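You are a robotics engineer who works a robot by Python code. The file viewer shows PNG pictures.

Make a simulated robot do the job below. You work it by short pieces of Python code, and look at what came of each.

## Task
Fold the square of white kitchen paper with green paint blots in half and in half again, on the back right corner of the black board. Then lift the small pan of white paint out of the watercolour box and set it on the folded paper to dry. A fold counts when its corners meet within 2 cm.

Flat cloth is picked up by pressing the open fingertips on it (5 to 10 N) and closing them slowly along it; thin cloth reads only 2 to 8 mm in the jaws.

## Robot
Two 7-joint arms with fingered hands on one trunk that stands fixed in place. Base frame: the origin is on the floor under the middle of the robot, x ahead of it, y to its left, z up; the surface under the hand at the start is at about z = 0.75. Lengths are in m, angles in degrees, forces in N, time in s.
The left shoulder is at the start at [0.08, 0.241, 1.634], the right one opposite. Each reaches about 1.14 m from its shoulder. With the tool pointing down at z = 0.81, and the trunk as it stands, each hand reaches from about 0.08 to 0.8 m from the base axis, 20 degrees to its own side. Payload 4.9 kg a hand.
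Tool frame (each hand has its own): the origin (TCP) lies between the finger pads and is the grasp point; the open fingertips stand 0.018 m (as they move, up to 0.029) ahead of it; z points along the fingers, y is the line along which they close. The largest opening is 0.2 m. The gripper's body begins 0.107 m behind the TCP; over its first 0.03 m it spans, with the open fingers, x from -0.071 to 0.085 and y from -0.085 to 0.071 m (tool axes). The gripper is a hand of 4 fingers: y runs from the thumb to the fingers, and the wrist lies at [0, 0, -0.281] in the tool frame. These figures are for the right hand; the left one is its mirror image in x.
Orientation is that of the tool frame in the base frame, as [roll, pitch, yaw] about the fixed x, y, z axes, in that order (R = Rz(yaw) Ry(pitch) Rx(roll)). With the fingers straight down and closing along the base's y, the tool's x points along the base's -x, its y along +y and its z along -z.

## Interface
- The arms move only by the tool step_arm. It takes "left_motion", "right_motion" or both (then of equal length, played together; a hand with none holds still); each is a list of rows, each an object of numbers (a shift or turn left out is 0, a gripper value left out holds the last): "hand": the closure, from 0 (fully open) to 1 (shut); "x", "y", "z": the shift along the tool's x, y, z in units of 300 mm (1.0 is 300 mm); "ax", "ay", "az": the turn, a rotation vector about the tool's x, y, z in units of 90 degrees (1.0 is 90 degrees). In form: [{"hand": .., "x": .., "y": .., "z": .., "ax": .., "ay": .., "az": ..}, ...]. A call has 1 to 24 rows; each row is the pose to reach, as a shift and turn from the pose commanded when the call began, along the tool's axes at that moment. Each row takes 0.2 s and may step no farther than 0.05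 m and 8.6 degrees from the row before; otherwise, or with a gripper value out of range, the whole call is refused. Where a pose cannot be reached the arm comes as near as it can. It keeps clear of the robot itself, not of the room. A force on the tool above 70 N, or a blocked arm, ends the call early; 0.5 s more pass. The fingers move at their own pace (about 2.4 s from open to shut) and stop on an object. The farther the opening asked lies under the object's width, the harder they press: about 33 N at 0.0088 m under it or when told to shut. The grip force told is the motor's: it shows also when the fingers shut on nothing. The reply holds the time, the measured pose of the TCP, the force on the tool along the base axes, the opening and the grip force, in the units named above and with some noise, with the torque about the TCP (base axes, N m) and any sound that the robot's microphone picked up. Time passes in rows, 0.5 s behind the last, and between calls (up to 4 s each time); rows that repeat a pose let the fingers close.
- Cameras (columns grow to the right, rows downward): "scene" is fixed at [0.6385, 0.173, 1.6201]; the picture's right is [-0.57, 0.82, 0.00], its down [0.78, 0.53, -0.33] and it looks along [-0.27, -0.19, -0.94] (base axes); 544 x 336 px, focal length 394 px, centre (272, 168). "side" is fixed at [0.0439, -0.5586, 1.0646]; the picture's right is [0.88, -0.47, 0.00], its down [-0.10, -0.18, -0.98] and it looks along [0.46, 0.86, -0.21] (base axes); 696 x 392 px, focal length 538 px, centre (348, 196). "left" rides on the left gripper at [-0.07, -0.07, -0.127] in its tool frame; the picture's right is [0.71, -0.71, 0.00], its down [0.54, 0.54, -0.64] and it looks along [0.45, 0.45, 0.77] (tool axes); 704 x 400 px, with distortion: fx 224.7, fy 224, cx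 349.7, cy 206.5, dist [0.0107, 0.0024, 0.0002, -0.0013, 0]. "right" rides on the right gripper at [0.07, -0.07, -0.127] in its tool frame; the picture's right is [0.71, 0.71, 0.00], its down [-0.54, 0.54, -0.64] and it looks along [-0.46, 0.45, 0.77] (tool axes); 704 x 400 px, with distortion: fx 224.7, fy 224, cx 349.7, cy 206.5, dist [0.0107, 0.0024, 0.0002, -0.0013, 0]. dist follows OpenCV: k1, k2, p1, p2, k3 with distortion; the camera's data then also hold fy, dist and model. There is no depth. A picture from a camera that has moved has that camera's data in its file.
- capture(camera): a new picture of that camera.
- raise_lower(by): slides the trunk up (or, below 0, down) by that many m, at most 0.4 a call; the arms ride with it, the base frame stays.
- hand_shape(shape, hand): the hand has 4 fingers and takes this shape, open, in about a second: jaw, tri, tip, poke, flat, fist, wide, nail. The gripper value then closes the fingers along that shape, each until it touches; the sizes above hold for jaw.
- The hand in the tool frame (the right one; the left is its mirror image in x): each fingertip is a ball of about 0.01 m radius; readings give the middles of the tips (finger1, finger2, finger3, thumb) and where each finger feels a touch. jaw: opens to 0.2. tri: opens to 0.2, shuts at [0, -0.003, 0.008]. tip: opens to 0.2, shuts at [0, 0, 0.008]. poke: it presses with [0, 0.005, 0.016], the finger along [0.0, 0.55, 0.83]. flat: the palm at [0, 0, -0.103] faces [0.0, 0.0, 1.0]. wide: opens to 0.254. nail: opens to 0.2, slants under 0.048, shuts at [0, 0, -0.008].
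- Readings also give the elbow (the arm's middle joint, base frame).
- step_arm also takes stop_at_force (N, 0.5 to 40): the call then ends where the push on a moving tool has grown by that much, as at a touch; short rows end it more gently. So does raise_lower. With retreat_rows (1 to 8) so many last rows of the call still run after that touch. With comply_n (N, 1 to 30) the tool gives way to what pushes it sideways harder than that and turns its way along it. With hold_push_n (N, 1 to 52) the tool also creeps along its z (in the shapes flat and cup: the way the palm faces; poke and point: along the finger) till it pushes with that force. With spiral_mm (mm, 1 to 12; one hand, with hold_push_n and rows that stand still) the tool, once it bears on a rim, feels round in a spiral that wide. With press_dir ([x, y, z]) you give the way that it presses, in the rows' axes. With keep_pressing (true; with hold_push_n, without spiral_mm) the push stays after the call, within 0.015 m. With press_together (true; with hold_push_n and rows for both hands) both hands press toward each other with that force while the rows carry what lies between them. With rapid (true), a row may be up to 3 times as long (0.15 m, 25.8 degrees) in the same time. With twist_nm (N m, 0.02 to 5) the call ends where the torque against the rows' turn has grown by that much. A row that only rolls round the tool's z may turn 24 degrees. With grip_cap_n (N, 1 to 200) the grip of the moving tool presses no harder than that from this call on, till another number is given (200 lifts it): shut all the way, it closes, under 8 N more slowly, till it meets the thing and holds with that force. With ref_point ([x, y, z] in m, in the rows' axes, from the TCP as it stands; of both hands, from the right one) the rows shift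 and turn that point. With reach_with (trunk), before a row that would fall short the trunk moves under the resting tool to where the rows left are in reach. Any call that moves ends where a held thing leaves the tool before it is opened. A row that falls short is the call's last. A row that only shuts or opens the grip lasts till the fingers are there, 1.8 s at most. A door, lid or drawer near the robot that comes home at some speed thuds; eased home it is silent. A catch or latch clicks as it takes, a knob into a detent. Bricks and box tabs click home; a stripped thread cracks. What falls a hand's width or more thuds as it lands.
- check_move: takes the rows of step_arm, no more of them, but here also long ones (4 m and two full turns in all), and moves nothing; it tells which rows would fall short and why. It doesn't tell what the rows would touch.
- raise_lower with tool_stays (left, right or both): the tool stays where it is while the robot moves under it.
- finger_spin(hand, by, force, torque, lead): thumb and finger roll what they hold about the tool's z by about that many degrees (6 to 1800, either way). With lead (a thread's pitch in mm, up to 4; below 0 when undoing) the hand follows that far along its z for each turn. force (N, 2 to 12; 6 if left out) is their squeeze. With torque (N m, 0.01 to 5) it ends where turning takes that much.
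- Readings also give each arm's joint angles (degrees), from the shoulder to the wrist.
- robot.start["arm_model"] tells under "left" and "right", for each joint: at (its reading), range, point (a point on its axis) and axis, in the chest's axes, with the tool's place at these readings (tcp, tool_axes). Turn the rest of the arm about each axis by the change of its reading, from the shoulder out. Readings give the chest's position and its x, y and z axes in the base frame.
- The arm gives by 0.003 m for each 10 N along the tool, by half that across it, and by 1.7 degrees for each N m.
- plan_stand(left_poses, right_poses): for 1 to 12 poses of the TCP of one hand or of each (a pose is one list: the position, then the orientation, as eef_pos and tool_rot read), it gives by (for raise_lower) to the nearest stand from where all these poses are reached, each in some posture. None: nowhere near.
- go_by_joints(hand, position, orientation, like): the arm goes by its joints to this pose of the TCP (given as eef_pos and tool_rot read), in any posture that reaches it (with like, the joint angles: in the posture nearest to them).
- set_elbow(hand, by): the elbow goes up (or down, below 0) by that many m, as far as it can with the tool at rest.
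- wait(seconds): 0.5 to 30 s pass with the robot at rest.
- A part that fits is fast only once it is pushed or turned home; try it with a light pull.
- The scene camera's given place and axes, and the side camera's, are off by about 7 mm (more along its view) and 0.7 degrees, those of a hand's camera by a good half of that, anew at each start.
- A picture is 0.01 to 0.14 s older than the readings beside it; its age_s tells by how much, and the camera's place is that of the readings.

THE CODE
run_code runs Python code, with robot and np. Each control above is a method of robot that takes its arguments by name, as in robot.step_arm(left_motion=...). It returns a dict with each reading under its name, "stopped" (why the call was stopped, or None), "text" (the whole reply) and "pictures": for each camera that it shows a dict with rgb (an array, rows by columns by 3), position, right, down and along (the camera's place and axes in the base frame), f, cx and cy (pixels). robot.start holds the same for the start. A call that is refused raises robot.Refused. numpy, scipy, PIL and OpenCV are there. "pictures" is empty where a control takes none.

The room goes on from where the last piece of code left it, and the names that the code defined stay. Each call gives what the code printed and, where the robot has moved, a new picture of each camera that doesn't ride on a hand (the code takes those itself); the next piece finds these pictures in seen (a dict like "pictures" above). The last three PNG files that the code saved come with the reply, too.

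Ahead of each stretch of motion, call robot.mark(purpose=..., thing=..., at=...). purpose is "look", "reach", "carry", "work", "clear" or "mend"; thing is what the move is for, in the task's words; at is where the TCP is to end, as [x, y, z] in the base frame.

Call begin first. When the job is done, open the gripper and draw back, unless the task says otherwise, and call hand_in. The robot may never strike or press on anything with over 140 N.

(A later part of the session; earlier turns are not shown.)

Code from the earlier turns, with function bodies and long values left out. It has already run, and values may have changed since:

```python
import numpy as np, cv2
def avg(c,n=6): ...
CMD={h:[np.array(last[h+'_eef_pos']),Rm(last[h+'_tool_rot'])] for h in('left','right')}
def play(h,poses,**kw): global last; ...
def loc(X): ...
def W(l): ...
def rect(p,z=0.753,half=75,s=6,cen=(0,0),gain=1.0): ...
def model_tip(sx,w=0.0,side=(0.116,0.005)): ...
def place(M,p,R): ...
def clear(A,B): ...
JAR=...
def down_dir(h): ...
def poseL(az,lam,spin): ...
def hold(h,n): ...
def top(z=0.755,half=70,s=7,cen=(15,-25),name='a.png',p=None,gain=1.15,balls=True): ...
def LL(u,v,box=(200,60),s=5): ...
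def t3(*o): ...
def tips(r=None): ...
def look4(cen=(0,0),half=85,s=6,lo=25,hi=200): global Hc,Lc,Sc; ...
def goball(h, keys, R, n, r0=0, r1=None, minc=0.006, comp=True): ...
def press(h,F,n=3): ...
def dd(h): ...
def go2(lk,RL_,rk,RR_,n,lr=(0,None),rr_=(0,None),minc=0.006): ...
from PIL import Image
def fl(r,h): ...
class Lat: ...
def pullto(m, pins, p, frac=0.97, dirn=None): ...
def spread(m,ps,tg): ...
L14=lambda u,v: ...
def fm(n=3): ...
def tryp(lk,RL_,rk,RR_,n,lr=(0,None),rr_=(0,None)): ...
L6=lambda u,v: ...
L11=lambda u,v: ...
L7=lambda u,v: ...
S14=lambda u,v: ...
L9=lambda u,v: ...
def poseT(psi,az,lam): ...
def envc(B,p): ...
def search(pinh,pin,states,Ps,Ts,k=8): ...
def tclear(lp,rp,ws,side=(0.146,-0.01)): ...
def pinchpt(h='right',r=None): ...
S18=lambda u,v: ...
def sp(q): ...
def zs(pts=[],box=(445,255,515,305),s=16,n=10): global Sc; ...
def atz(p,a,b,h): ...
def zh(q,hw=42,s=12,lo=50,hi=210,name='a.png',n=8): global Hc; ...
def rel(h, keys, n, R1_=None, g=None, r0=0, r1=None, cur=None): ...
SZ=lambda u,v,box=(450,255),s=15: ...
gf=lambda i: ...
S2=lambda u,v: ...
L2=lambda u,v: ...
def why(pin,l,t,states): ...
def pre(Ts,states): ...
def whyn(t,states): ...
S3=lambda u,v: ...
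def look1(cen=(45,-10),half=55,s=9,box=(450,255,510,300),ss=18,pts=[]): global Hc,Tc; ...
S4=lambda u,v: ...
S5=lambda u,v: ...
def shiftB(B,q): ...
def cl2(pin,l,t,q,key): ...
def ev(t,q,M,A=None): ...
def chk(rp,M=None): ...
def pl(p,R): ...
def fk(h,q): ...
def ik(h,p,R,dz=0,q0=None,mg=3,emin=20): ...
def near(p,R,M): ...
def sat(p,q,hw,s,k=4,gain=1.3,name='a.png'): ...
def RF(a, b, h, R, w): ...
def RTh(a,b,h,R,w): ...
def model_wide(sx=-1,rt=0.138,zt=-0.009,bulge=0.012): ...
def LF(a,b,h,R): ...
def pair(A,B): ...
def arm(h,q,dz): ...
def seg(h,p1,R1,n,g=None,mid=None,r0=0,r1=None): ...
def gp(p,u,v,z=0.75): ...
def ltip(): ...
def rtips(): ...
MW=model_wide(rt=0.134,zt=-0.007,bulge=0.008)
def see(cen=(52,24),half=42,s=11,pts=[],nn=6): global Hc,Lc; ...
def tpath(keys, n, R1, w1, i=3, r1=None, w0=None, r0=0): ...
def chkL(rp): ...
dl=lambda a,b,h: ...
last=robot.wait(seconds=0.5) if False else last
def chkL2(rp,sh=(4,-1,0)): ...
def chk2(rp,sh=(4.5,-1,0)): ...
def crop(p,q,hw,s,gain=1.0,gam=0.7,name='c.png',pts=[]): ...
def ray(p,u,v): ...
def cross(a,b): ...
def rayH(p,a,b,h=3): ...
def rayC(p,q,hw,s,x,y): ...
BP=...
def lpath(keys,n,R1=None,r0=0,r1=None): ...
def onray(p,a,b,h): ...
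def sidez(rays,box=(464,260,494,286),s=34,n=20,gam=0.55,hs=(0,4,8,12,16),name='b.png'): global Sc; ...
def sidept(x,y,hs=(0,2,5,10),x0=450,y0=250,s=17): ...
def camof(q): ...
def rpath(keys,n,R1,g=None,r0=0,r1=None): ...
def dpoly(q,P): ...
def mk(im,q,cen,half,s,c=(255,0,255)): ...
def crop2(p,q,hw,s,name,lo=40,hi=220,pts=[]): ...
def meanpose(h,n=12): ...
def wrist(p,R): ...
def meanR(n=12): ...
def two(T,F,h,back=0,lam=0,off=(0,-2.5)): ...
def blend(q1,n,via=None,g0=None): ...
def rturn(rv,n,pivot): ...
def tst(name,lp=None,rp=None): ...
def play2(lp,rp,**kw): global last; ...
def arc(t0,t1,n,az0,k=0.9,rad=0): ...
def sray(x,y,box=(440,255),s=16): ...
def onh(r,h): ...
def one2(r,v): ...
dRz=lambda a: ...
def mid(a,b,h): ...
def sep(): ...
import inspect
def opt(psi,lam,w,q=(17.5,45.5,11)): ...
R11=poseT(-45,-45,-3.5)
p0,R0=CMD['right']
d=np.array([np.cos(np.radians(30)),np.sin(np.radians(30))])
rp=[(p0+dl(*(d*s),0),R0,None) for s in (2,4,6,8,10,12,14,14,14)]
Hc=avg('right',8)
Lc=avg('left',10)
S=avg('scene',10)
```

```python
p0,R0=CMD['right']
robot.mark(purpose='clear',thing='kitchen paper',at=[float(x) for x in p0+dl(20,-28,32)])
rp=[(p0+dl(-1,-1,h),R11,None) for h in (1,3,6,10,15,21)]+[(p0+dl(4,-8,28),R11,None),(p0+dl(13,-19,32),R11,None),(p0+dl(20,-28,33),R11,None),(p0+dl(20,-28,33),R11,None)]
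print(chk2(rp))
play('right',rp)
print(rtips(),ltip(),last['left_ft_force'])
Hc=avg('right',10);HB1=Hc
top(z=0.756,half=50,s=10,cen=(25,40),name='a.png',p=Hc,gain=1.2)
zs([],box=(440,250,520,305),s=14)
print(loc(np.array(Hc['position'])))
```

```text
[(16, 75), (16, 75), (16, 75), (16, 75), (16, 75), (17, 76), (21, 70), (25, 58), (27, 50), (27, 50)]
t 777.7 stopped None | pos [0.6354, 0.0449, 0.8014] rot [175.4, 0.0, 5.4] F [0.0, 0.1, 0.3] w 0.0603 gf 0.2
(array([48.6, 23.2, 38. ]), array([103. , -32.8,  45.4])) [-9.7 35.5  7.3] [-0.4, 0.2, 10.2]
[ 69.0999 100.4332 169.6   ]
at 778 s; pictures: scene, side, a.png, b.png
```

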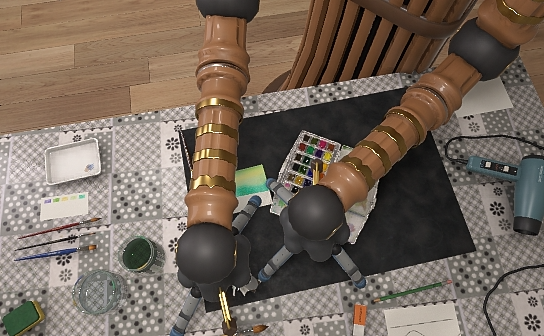

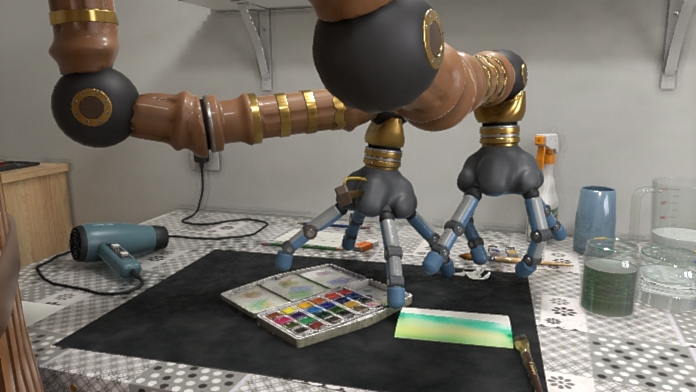

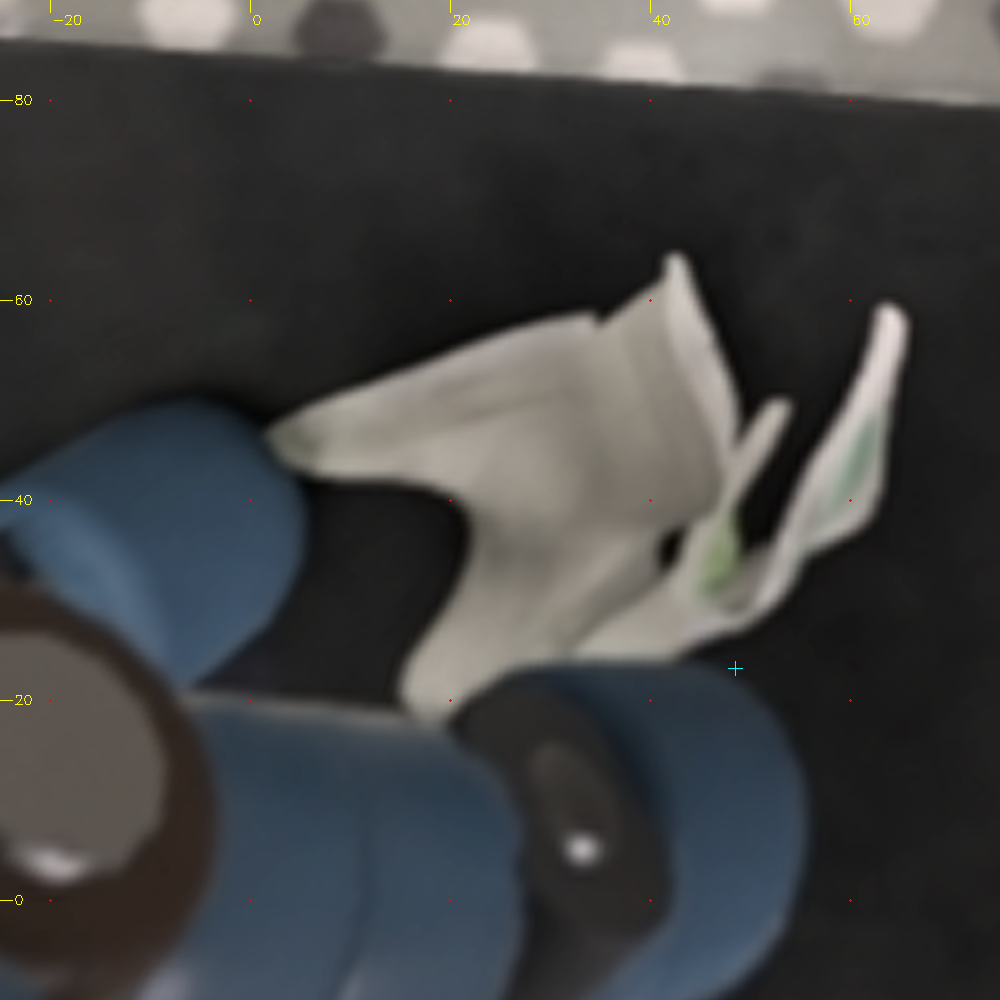

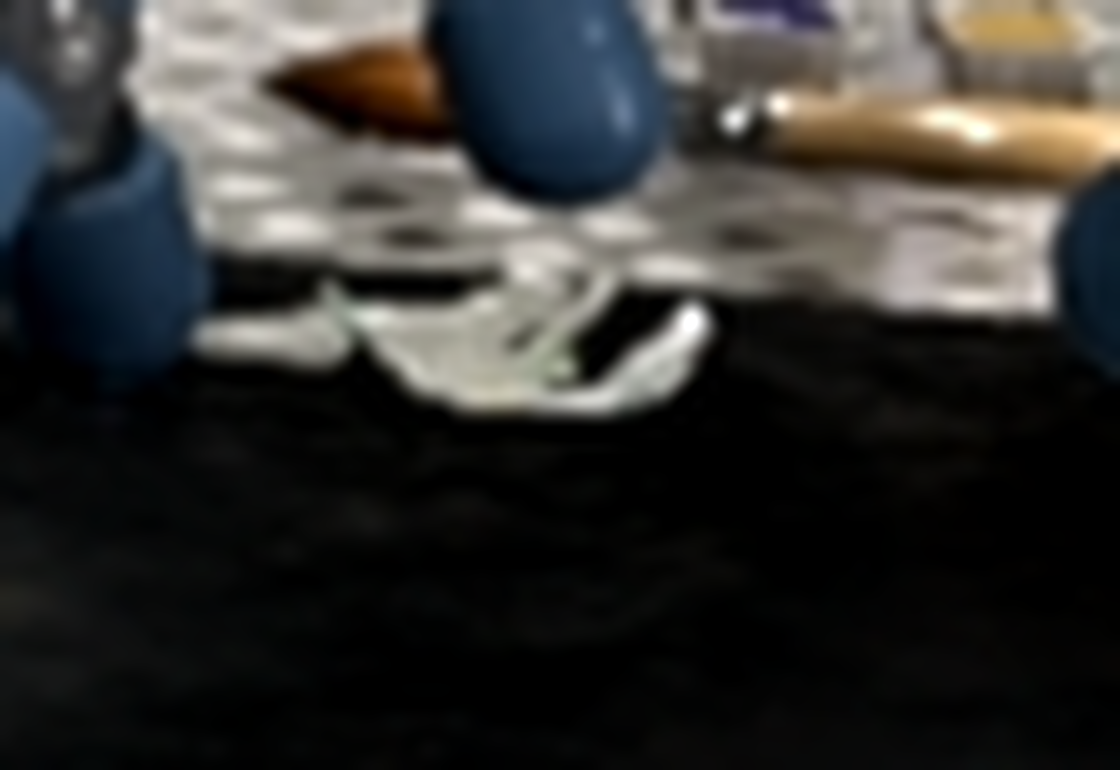

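```python
Hc=avg('right',24);HB1=Hc
im=rect(Hc,0.756,36,14,(33,45),1.0).astype(np.float32)
im=im+1.5*(im-cv2.GaussianBlur(im,(0,0),16))
Image.fromarray((np.clip((im-70)/(190-70),0,1)*255).astype(np.uint8)).save('a.png')
S=avg('scene',16)
crop2(S,(30,45,5),26,18,'c.png',lo=60,hi=240)
for n,(x,y) in dict(A=(520,262),C=(612,275),D=(695,310),O=(322,285),v1=(195,335)).items():
    r=sray(x,y,box=(440,250),s=14)
    q=dict(A=(42.5,64.5),C=(53.5,50),D=(64,59.5),O=(16,20),v1=(2,46.5))[n]
    print(n,cross(rayH(Hc,q[0],q[1],4),r))
```

```text
A (array([42.8, 64.9,  5.9]), array([42.2, 65. ,  5.9]))
C (array([54. , 51.6,  9.4]), array([52.6, 51.8,  9.5]))
D (array([64. , 59.3,  3.1]), array([63.1, 59.3,  3.1]))
O (array([19.4, 25.1, 14.5]), array([17.7, 25.3, 14.9]))
v1 (array([ 1. , 45.7,  1.5]), array([ 3.3, 45.4,  0.6]))
at 778 s; pictures: a.png, c.png
```

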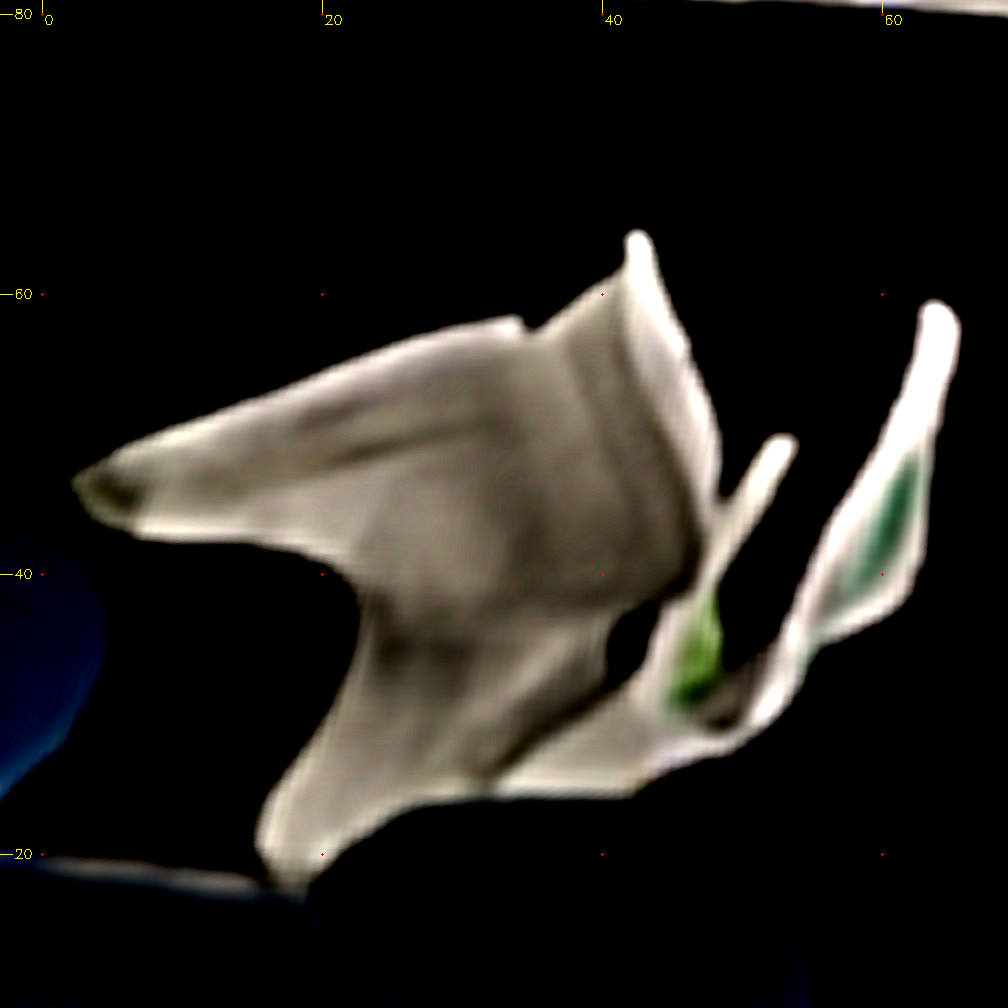

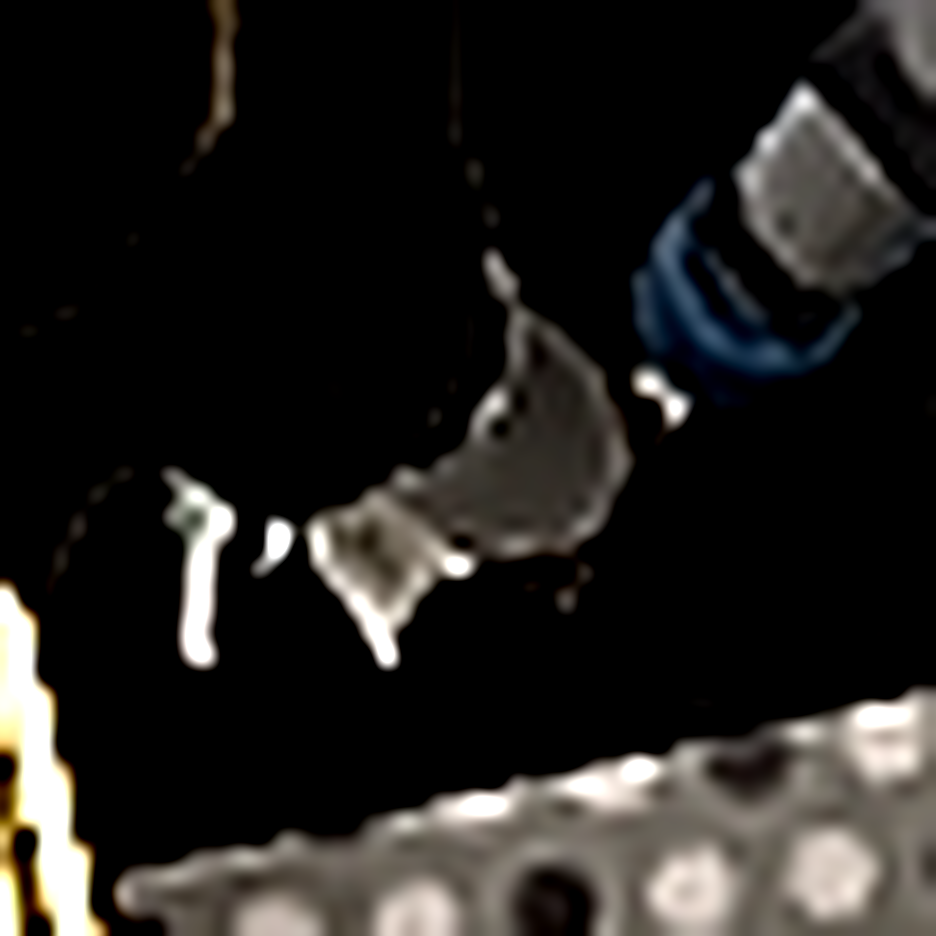

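```python
OL=np.array([0,0.137,-0.009])
def Lpose(real,az,lam=-9,h=-2):
    R=poseL(az,lam,0);return (W((real[0]-6.5,real[1]-4.5,h))-R@OL,R,None)
def Rpose(real,psi,h=11,w=0.06,lam=-3.5):
    R=poseT(psi,psi,lam);o=np.array(last['right_fingertips'][3])+np.array([0,-(w-0.06)/2,0]);return (W((real[0],real[1]-2.5,h))-R@o,R,1-w/0.2)
def clr(lp,rp,sh=(7,2,7)):
    A=place(MW,lp[0]+dl(*sh),lp[1]);B=place(model_tip(1,0.2*(1-rp[2]),(0.146,-0.012)),rp[0],rp[1])
    return round(clear(A,B)*1000),round(clear(B,JAR)*1000)
print(last['right_fingertips'],last['left_fingertips'])
for az in (190,205,220):
    lp=Lpose((28,52.5),az)
    print('az',az,[(psi,clr(lp,Rpose((58.5,42),psi)),clr(lp,Rpose((52,42),psi))[0]) for psi in (-90,-75,-60,-45,-30,-15,0,15,30)])
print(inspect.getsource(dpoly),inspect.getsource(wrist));print(BP)
```

```text
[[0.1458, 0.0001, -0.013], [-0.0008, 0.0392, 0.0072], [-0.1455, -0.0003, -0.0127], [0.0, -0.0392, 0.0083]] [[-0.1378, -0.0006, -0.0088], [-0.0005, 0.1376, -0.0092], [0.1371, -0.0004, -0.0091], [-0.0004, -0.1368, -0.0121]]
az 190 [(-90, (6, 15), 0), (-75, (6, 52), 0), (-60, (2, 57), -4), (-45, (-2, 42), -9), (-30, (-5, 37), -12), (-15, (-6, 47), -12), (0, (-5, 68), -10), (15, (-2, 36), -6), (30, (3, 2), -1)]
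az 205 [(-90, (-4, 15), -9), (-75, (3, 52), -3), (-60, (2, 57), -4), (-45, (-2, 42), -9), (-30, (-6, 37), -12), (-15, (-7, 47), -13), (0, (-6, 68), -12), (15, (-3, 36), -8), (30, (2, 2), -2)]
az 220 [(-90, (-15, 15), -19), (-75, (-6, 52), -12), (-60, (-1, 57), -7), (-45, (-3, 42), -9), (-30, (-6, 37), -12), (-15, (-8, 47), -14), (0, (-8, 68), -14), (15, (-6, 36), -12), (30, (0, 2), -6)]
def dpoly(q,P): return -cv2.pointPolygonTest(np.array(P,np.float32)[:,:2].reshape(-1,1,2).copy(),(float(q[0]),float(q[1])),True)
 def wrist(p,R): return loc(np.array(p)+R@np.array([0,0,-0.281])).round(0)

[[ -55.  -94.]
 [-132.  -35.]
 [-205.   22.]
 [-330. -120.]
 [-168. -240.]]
at 778 s; pictures: none, as the robot has not moved
```

```python
for az in (195,205):
    lp=Lpose((25,51),az)
    print('az',az,[(psi,clr(lp,Rpose((76,52),psi)),clr(lp,Rpose((47,53),psi))[0]) for psi in (-80,-72,-65,-55,-45)])
R12=poseT(-65,-65,-3.5);RW9=poseL(198,-9,0)
rp=tpath([(4,(66,34,36)),(8,(76,48,30)),(10,(76,49.5,26))],12,R12,0.06,r1=9)
lp=lpath([(2,(-13,35.3,10)),(4,(-10,36.5,22)),(8,(14,45,24)),(10,(18.5,46.5,19)),(12,(18.5,46.5,16))],12,RW9,r0=2,r1=10)
print([clr(a,b,sh=(5,2,0)) for a,b in zip(lp,rp)])
tst('both',lp,rp)
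def lothers(q): return [np.round(loc(q[0]+q[1]@np.array(o)),0) for o in last['left_fingertips']]
for x in lothers(Lpose((25,51),198,h=8)): print(x,round(dpoly(x,BP)))
print([np.round(loc(rp[-1][0]+rp[-1][1]@np.array(o)),0) for o in last['right_fingertips']])
```

```text
az 195 [(-80, (15, 48), -1), (-72, (28, 59), 1), (-65, (26, 49), 0), (-55, (23, 37), -2), (-45, (20, 30), -4)]
az 205 [(-80, (7, 48), -6), (-72, (20, 59), -2), (-65, (26, 49), 0), (-55, (23, 37), -2), (-45, (20, 30), -4)]
[(28, 47), (31, 45), (36, 44), (40, 44), (41, 44), (39, 45), (35, 46), (32, 48), (29, 51), (28, 50), (28, 50), (28, 50)]
both | ['every row is in reach']
[ -68. -127.   29.] 10
[19. 46.  8.] 156
[-153.  135.   30.] 124
[-238.  -37.   54.] -14
[array([223.,  78.,  55.]), array([107., -20.,  37.]), array([-41., -45.,  55.]), array([75., 51., 32.])]
at 778 s; pictures: scene, side
```

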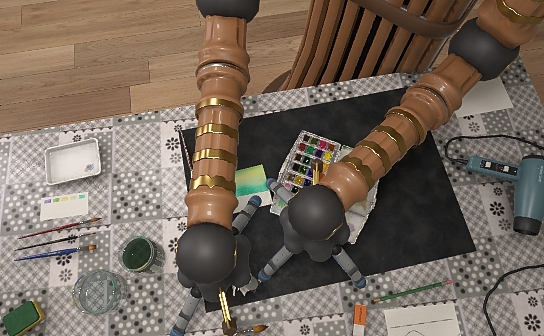

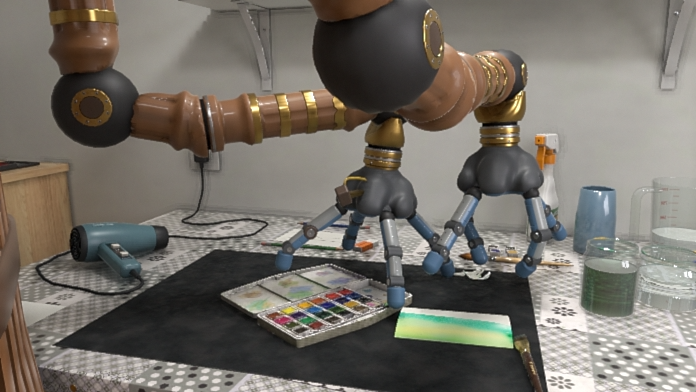

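```python
S=avg('scene',4)
for n,(u,v) in dict(bowl=(97,292),bowl_rimR=(122,292),jar=(143,257),jarR=(163,257)).items():
    r=ray(S,u,v);print(n,onh(r,0),onh(r,50))
top(z=0.755,half=160,s=3,cen=(180,40),name='a.png',p=S,gain=1.1)
print(np.round(np.array([loc(x[:3]) for x in JAR]).mean(0)),JAR[0,3])
```

```text
bowl [342.9 -32.2   0. ] [322.9 -24.8  50. ]
bowl_rimR [292.3 -17.5   0. ] [275.3 -10.9  50. ]
jar [237.2 -76.8   0. ] [223.4 -66.8  50. ]
jarR [195.6 -64.7   0. ] [184.2 -55.4  50. ]
[220. -64.  58.] 0.012
at 778 s; pictures: a.png
```

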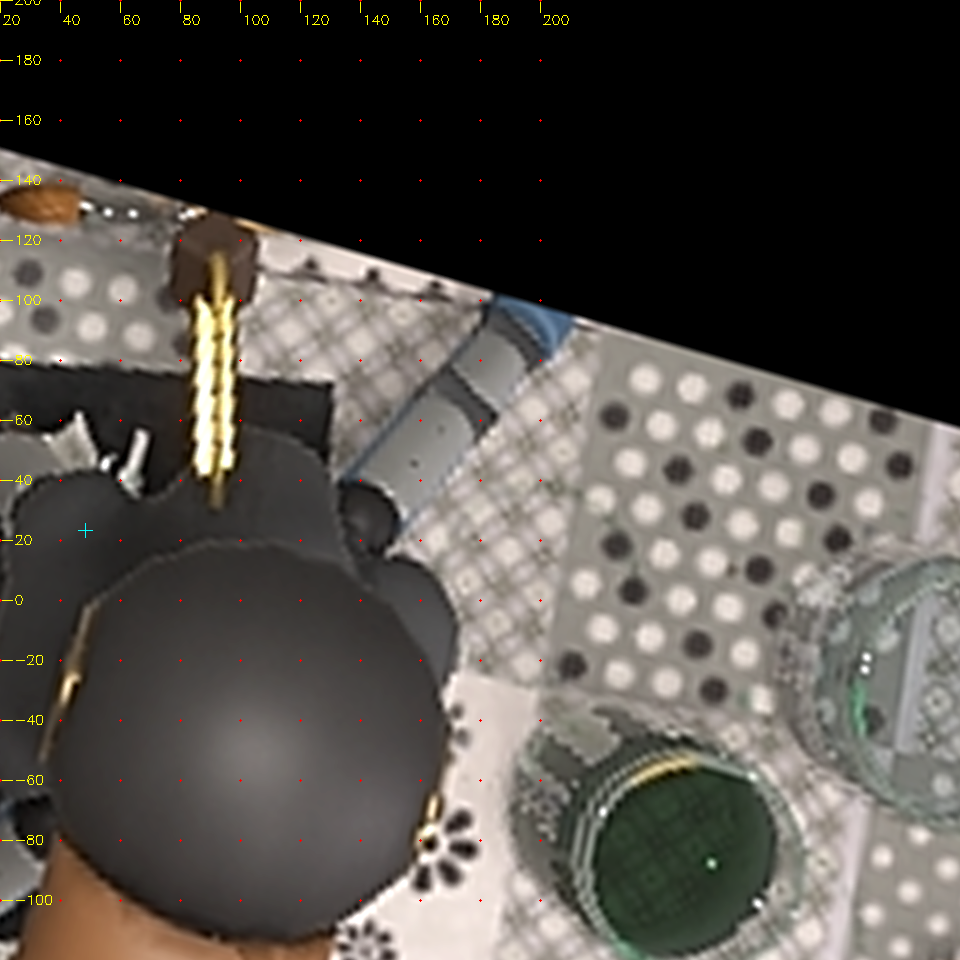

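```python
RW9=poseL(201,-10,0)
rp=tpath([(4,(66,34,36)),(8,(76,48,30)),(10,(76,49.5,26))],12,R12,0.06,r1=9)
lp=lpath([(2,(-13,35.3,10)),(4,(-10,36.5,22)),(8,(14,45,25)),(10,(18.5,46.5,21)),(12,(18.5,46.5,20))],12,RW9,r0=2,r1=10)
print([clr(a,b,sh=(5,2,0))[0] for a,b in zip(lp,rp)])
for x in lothers(lp[-1]): print(x,round(dpoly(x,BP)))
tst('both',lp,rp)
robot.mark(purpose='reach',thing='kitchen paper',at=[float(x) for x in lp[-1][0]])
play2(lp,rp)
print(rtips(),ltip())
Hc=avg('right',8)
top(z=0.756,half=50,s=10,cen=(35,40),name='a.png',p=Hc,gain=1.2)
zs([],box=(440,250,520,305),s=14)
print(loc(np.array(Hc['position'])))
```

```text
[28, 31, 35, 39, 40, 39, 35, 31, 28, 26, 27, 27]
[ -59. -131.   44.] 19
[19. 46. 20.] 156
[-157.  126.   44.] 115
[-233.  -50.   71.] -27
both | ['every row is in reach']
t 780.2 stopped None | pos [0.494, 0.1634, 0.7868] rot [-169.3, 0.1, 71.5] F [0.5, -0.2, -0.2] w 0.253 gf 0.0
t 780.2 stopped None | pos [0.6603, 0.0479, 0.7887] rot [175.3, -0.2, -14.3] F [0.9, 0.3, -0.2] w 0.0603 gf 0.1
(array([76.8, 48.8, 25.2]), array([109. , -22.3,  32.7])) [17.5 46.3 18.6]
[123.4718 114.8563 156.9   ]
at 780 s; pictures: scene, side, a.png, b.png
```

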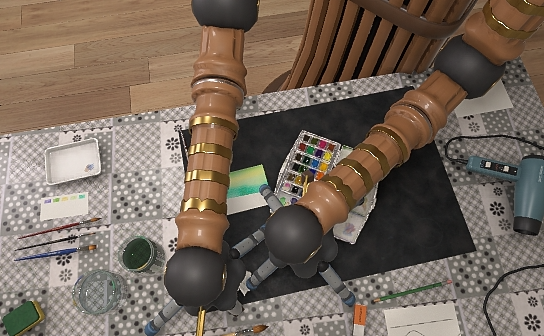

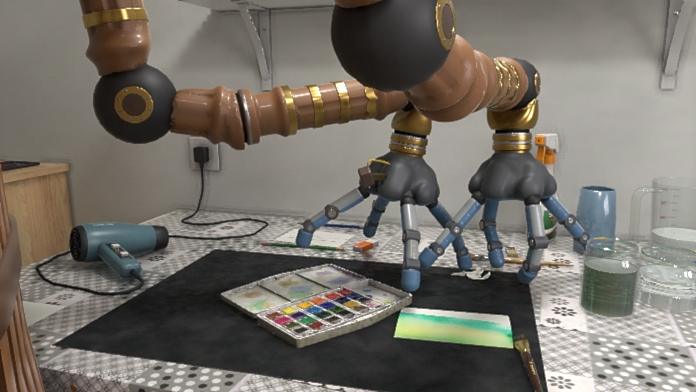

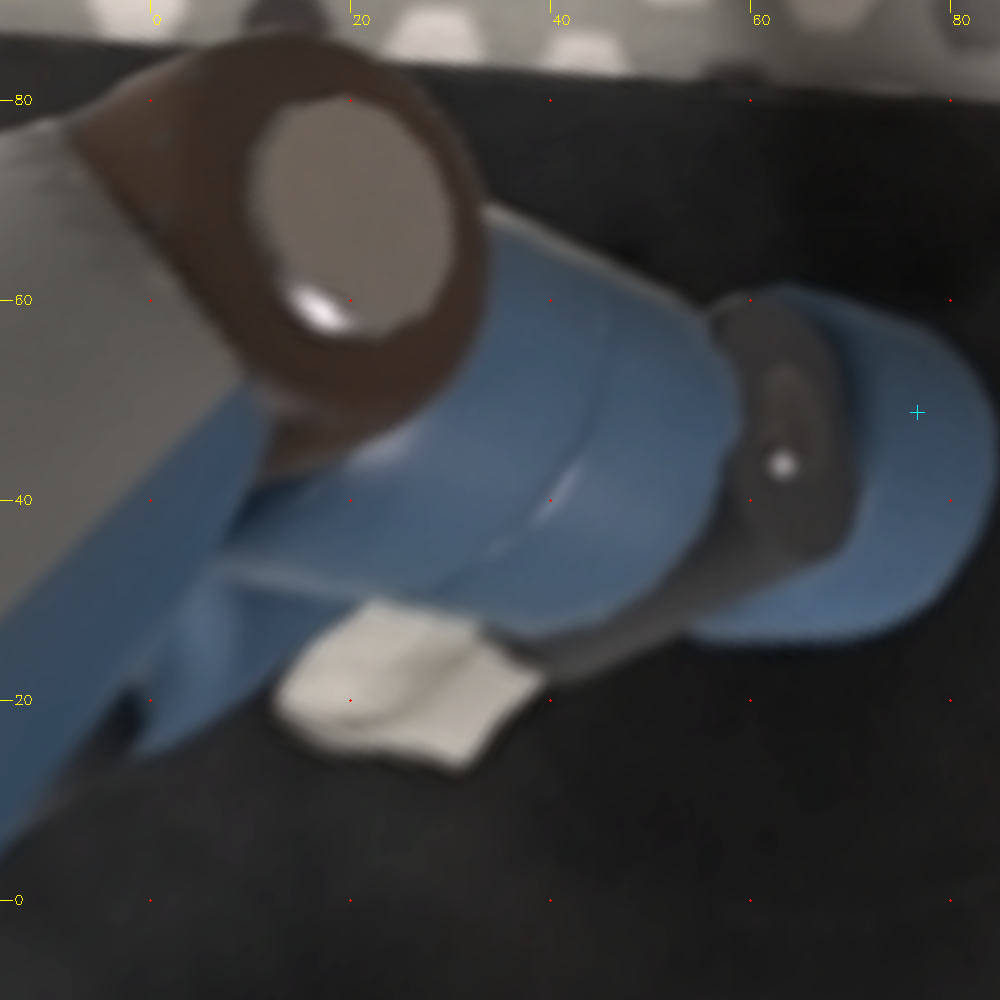

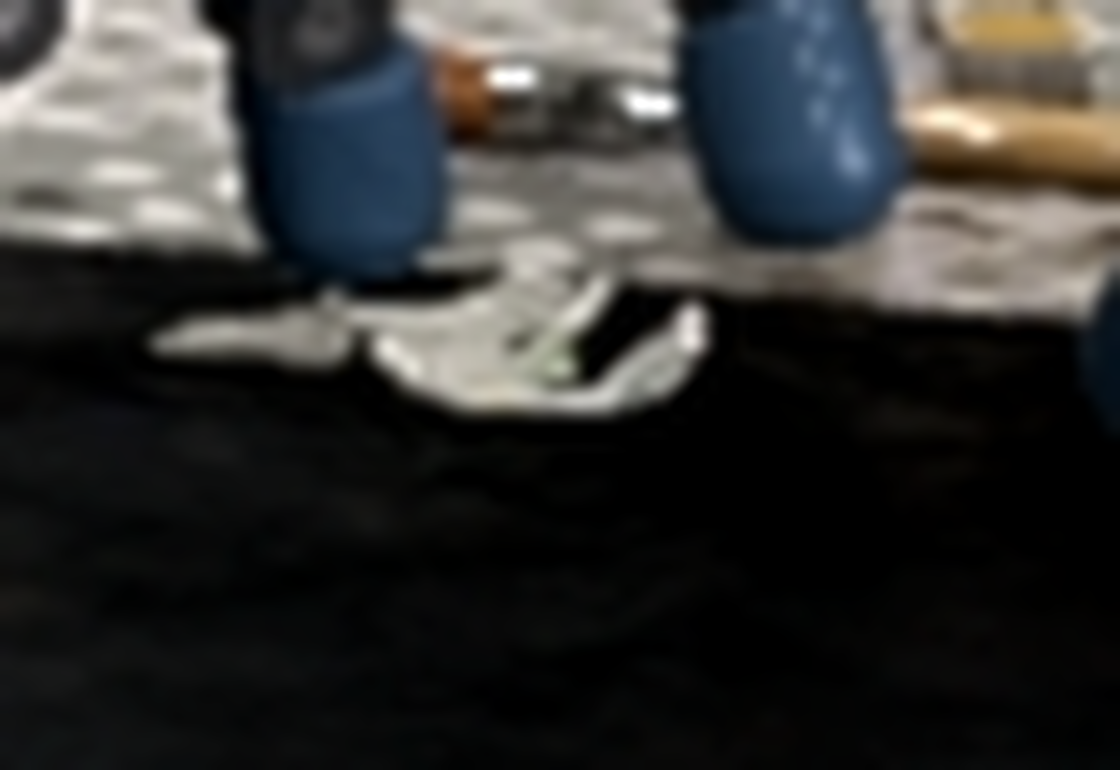

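```python
lp=lpath([(2,(20,46.8,13)),(4,(20,46.8,7)),(7,(18.8,46.3,-3))],9,RW9)
rp=tpath([(5,(76,49.5,14))],9,R12,0.06)
play2(lp,rp)
print(rtips(),ltip())
Hc=avg('right',8)
top(z=0.756,half=50,s=10,cen=(35,40),name='a.png',p=Hc,gain=1.2)
zs([],box=(440,250,520,305),s=14)
S=avg('scene',8)
crop2(S,(30,45,5),26,18,'c.png',lo=40,hi=240)
```

```text
t 782.4 stopped None | pos [0.495, 0.1623, 0.7683] rot [-172.7, 0.0, 71.7] F [-2.3, 0.9, 12.7] w 0.2535 gf 0.1
t 782.4 stopped None | pos [0.6599, 0.0491, 0.777] rot [175.3, -0.3, -14.3] F [0.5, -0.5, 0.2] w 0.0603 gf 0.1
(array([75.7, 49.5, 13.5]), array([108. , -21.6,  21. ])) [22.5 47.5  8.7]
at 782 s; pictures: scene, side, a.png, b.png, c.png
```

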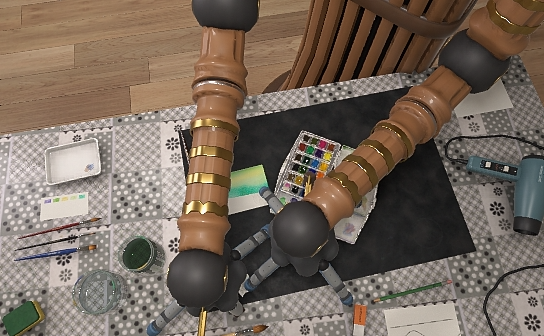

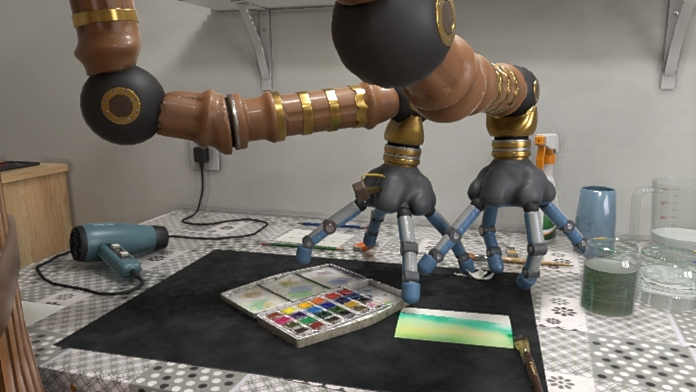

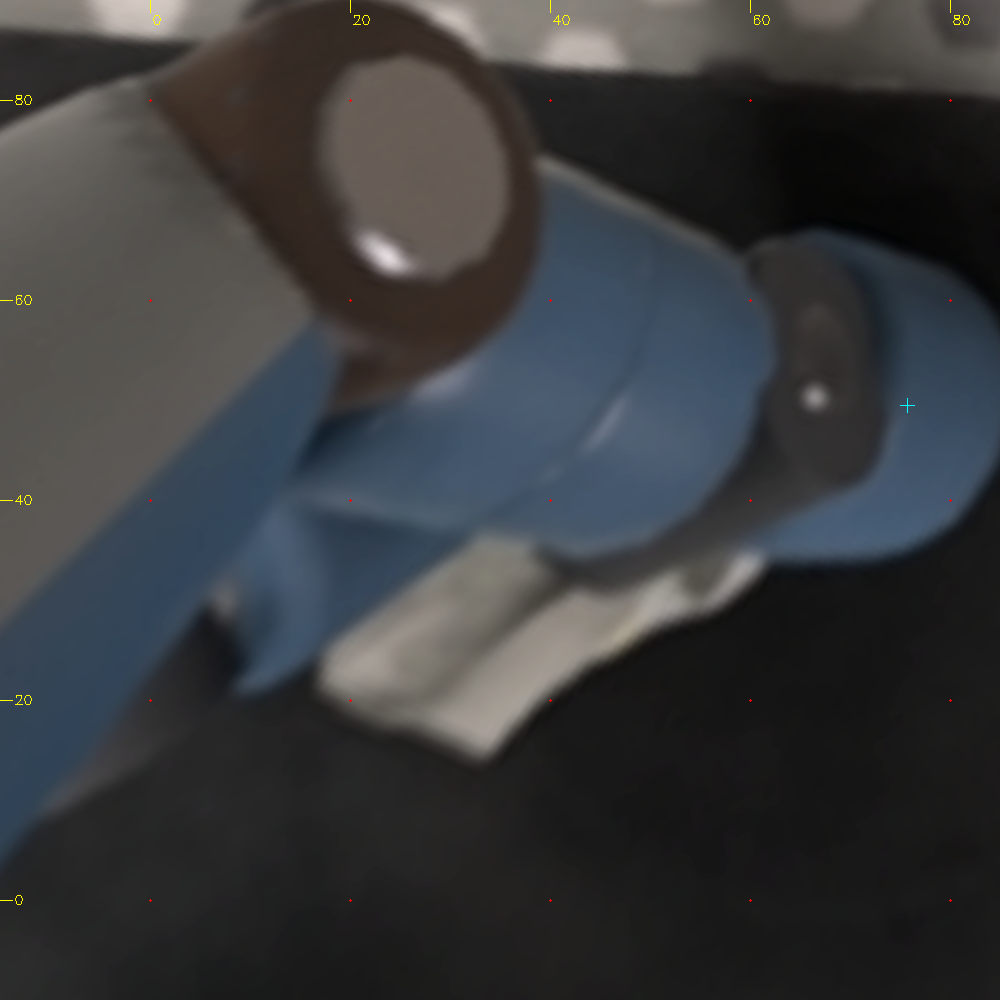

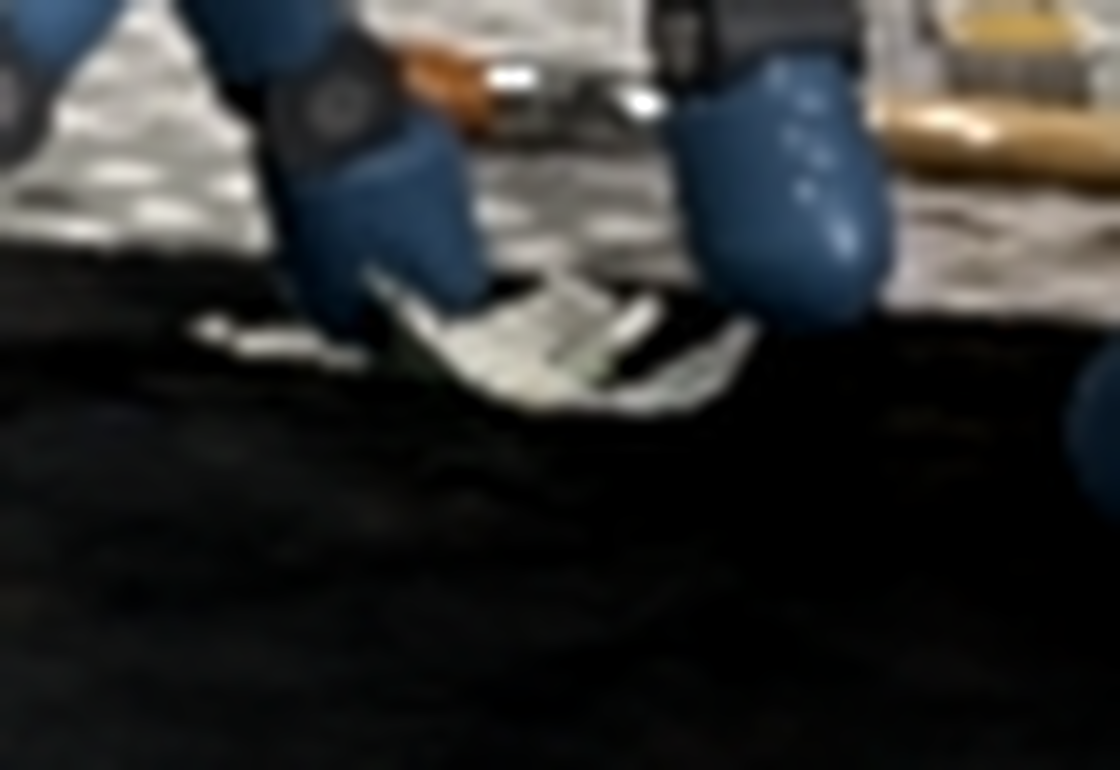

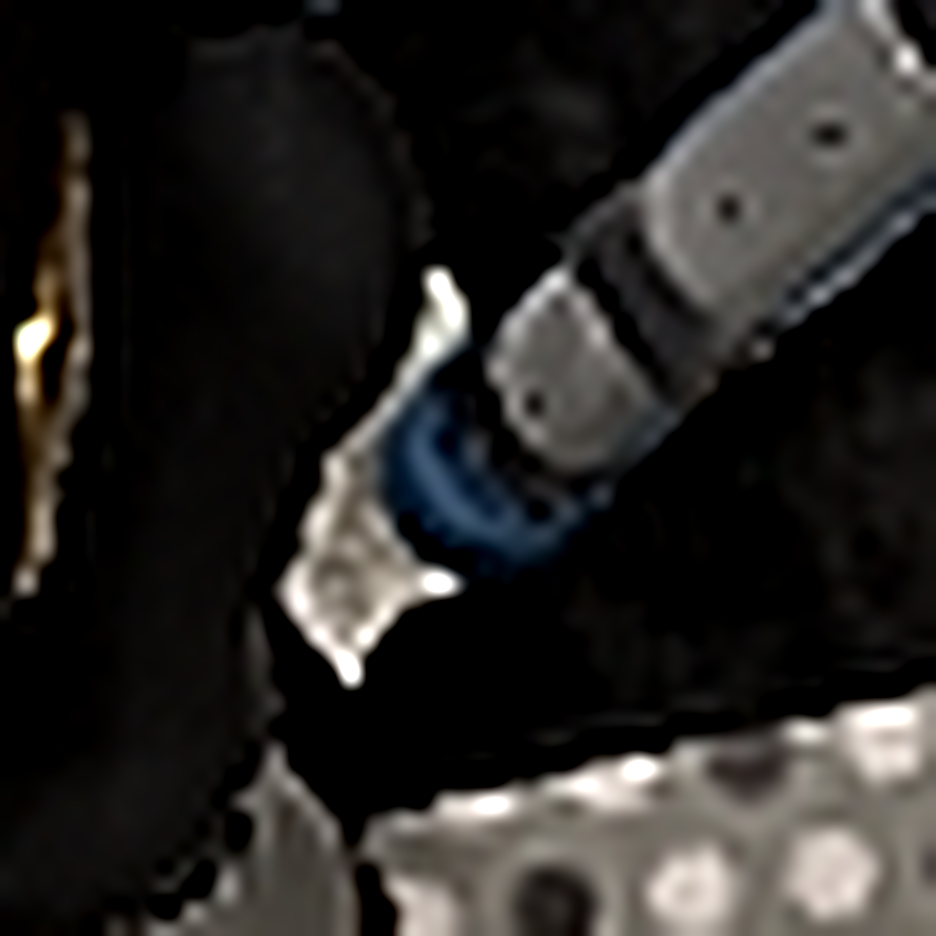

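```python
p0,R0=CMD['right']
robot.mark(purpose='work',thing='kitchen paper',at=[float(x) for x in p0+dl(-26,2,-3)])
play('right',[(p0+dl(0,0.5,-2),R0,None),(p0+dl(0,1,-3.8),R0,None),(p0+dl(0,1,-3.8),R0,None)],hold_push_n=4,press_dir=down_dir('right'),keep_pressing=True)
print(rtips())
p0,R0=CMD['right']
rp=[(p0+dl(-s,s*0.05,0),R0,None) for s in (2,5,8,11,14,16,16)]
play('right',rp,hold_push_n=4,press_dir=down_dir('right'),keep_pressing=True)
print(rtips(),ltip(),last['left_ft_force'])
Hc=avg('right',8)
top(z=0.756,half=50,s=10,cen=(35,40),name='a.png',p=Hc,gain=1.2)
zs([],box=(440,250,520,305),s=14)
```

```text
t 783.5 stopped None | pos [0.6607, 0.0496, 0.774] rot [175.7, -0.6, -14.5] F [-1.2, 1.1, 4.7] w 0.0592 gf 0.0
(array([76.3, 50.1, 11.3]), array([108.2, -20.7,  17.8]))
t 785.1 stopped None | pos [0.6497, 0.06, 0.7742] rot [175.5, -0.7, -14.8] F [0.8, -1.5, 5.9] w 0.0586 gf 0.1
(array([61.4, 51.2, 11.4]), array([ 92.9, -19.7,  18.1])) [23.1 47.9  9. ] [0.1, -0.5, 12.2]
at 785 s; pictures: scene, side, a.png, b.png
```

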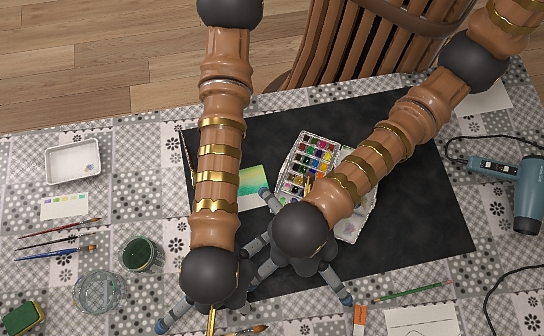

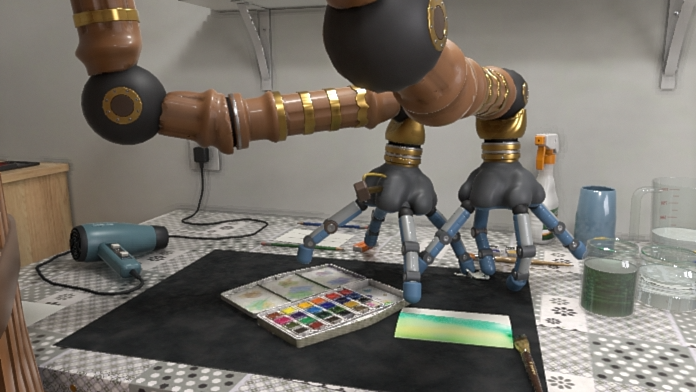

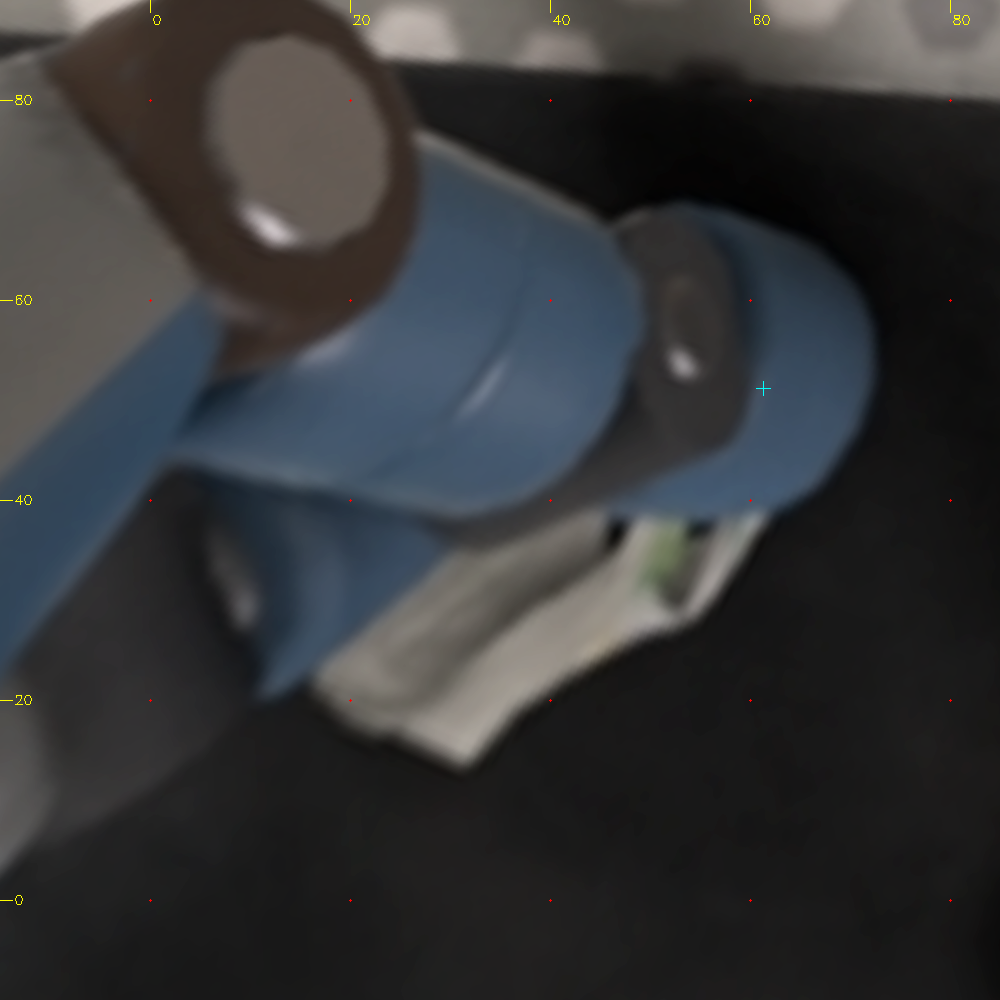

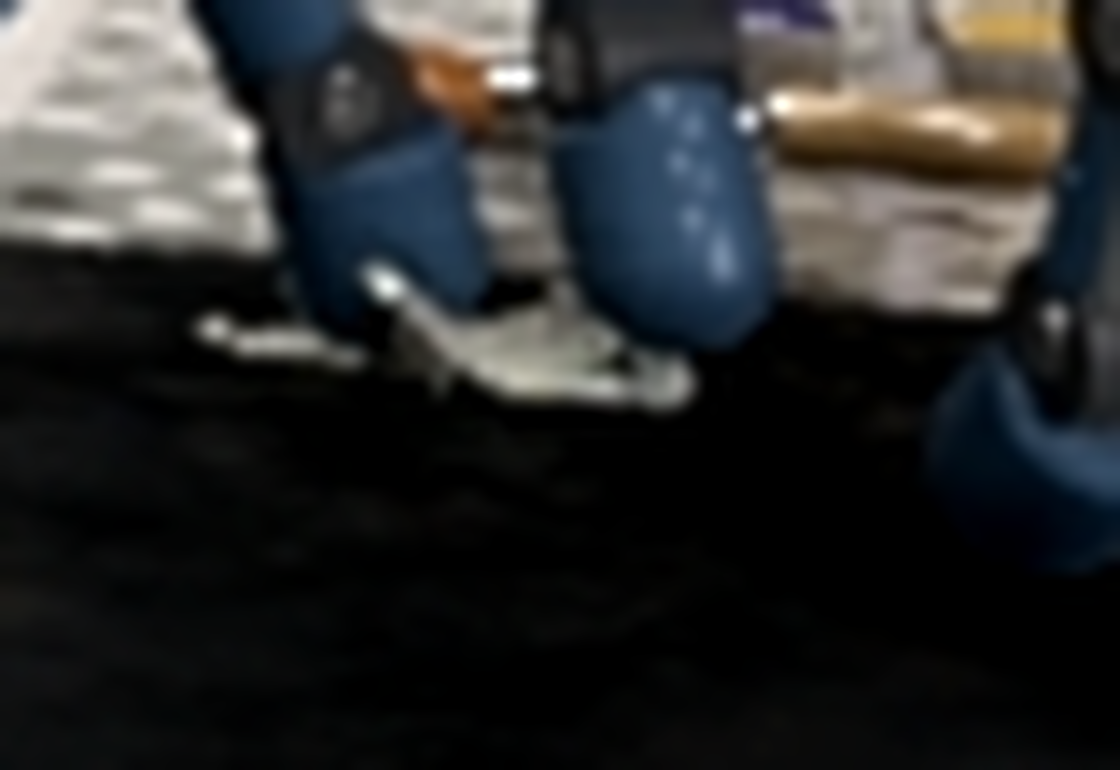

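```python
p0,R0=CMD['right']
rp=[(p0+dl(-s,s*0.12,0),R0,None) for s in (2,4.5,7,9.5,11.5,12.5,12.5)]
print(chk2(rp,sh=(5,2,0)))
play('right',rp,hold_push_n=7,press_dir=down_dir('right'),keep_pressing=True)
print(rtips(),ltip(),last['left_ft_force'])
Hc=avg('right',8)
top(z=0.756,half=50,s=10,cen=(35,40),name='a.png',p=Hc,gain=1.2)
zs([],box=(440,250,520,305),s=14)
```

```text
[(11, 67), (8, 70), (6, 72), (4, 75), (2, 77), (1, 78), (1, 78)]
t 786.9 stopped None | pos [0.6415, 0.069, 0.774] rot [175.7, -0.6, -14.8] F [1.3, -2.3, 6.1] w 0.0591 gf 0.0
(array([49.3, 53. , 11.3]), array([ 80.8, -18. ,  17.8])) [22.2 47.5  8.3] [-0.5, 0.1, 12.3]
at 787 s; pictures: scene, side, a.png, b.png
```

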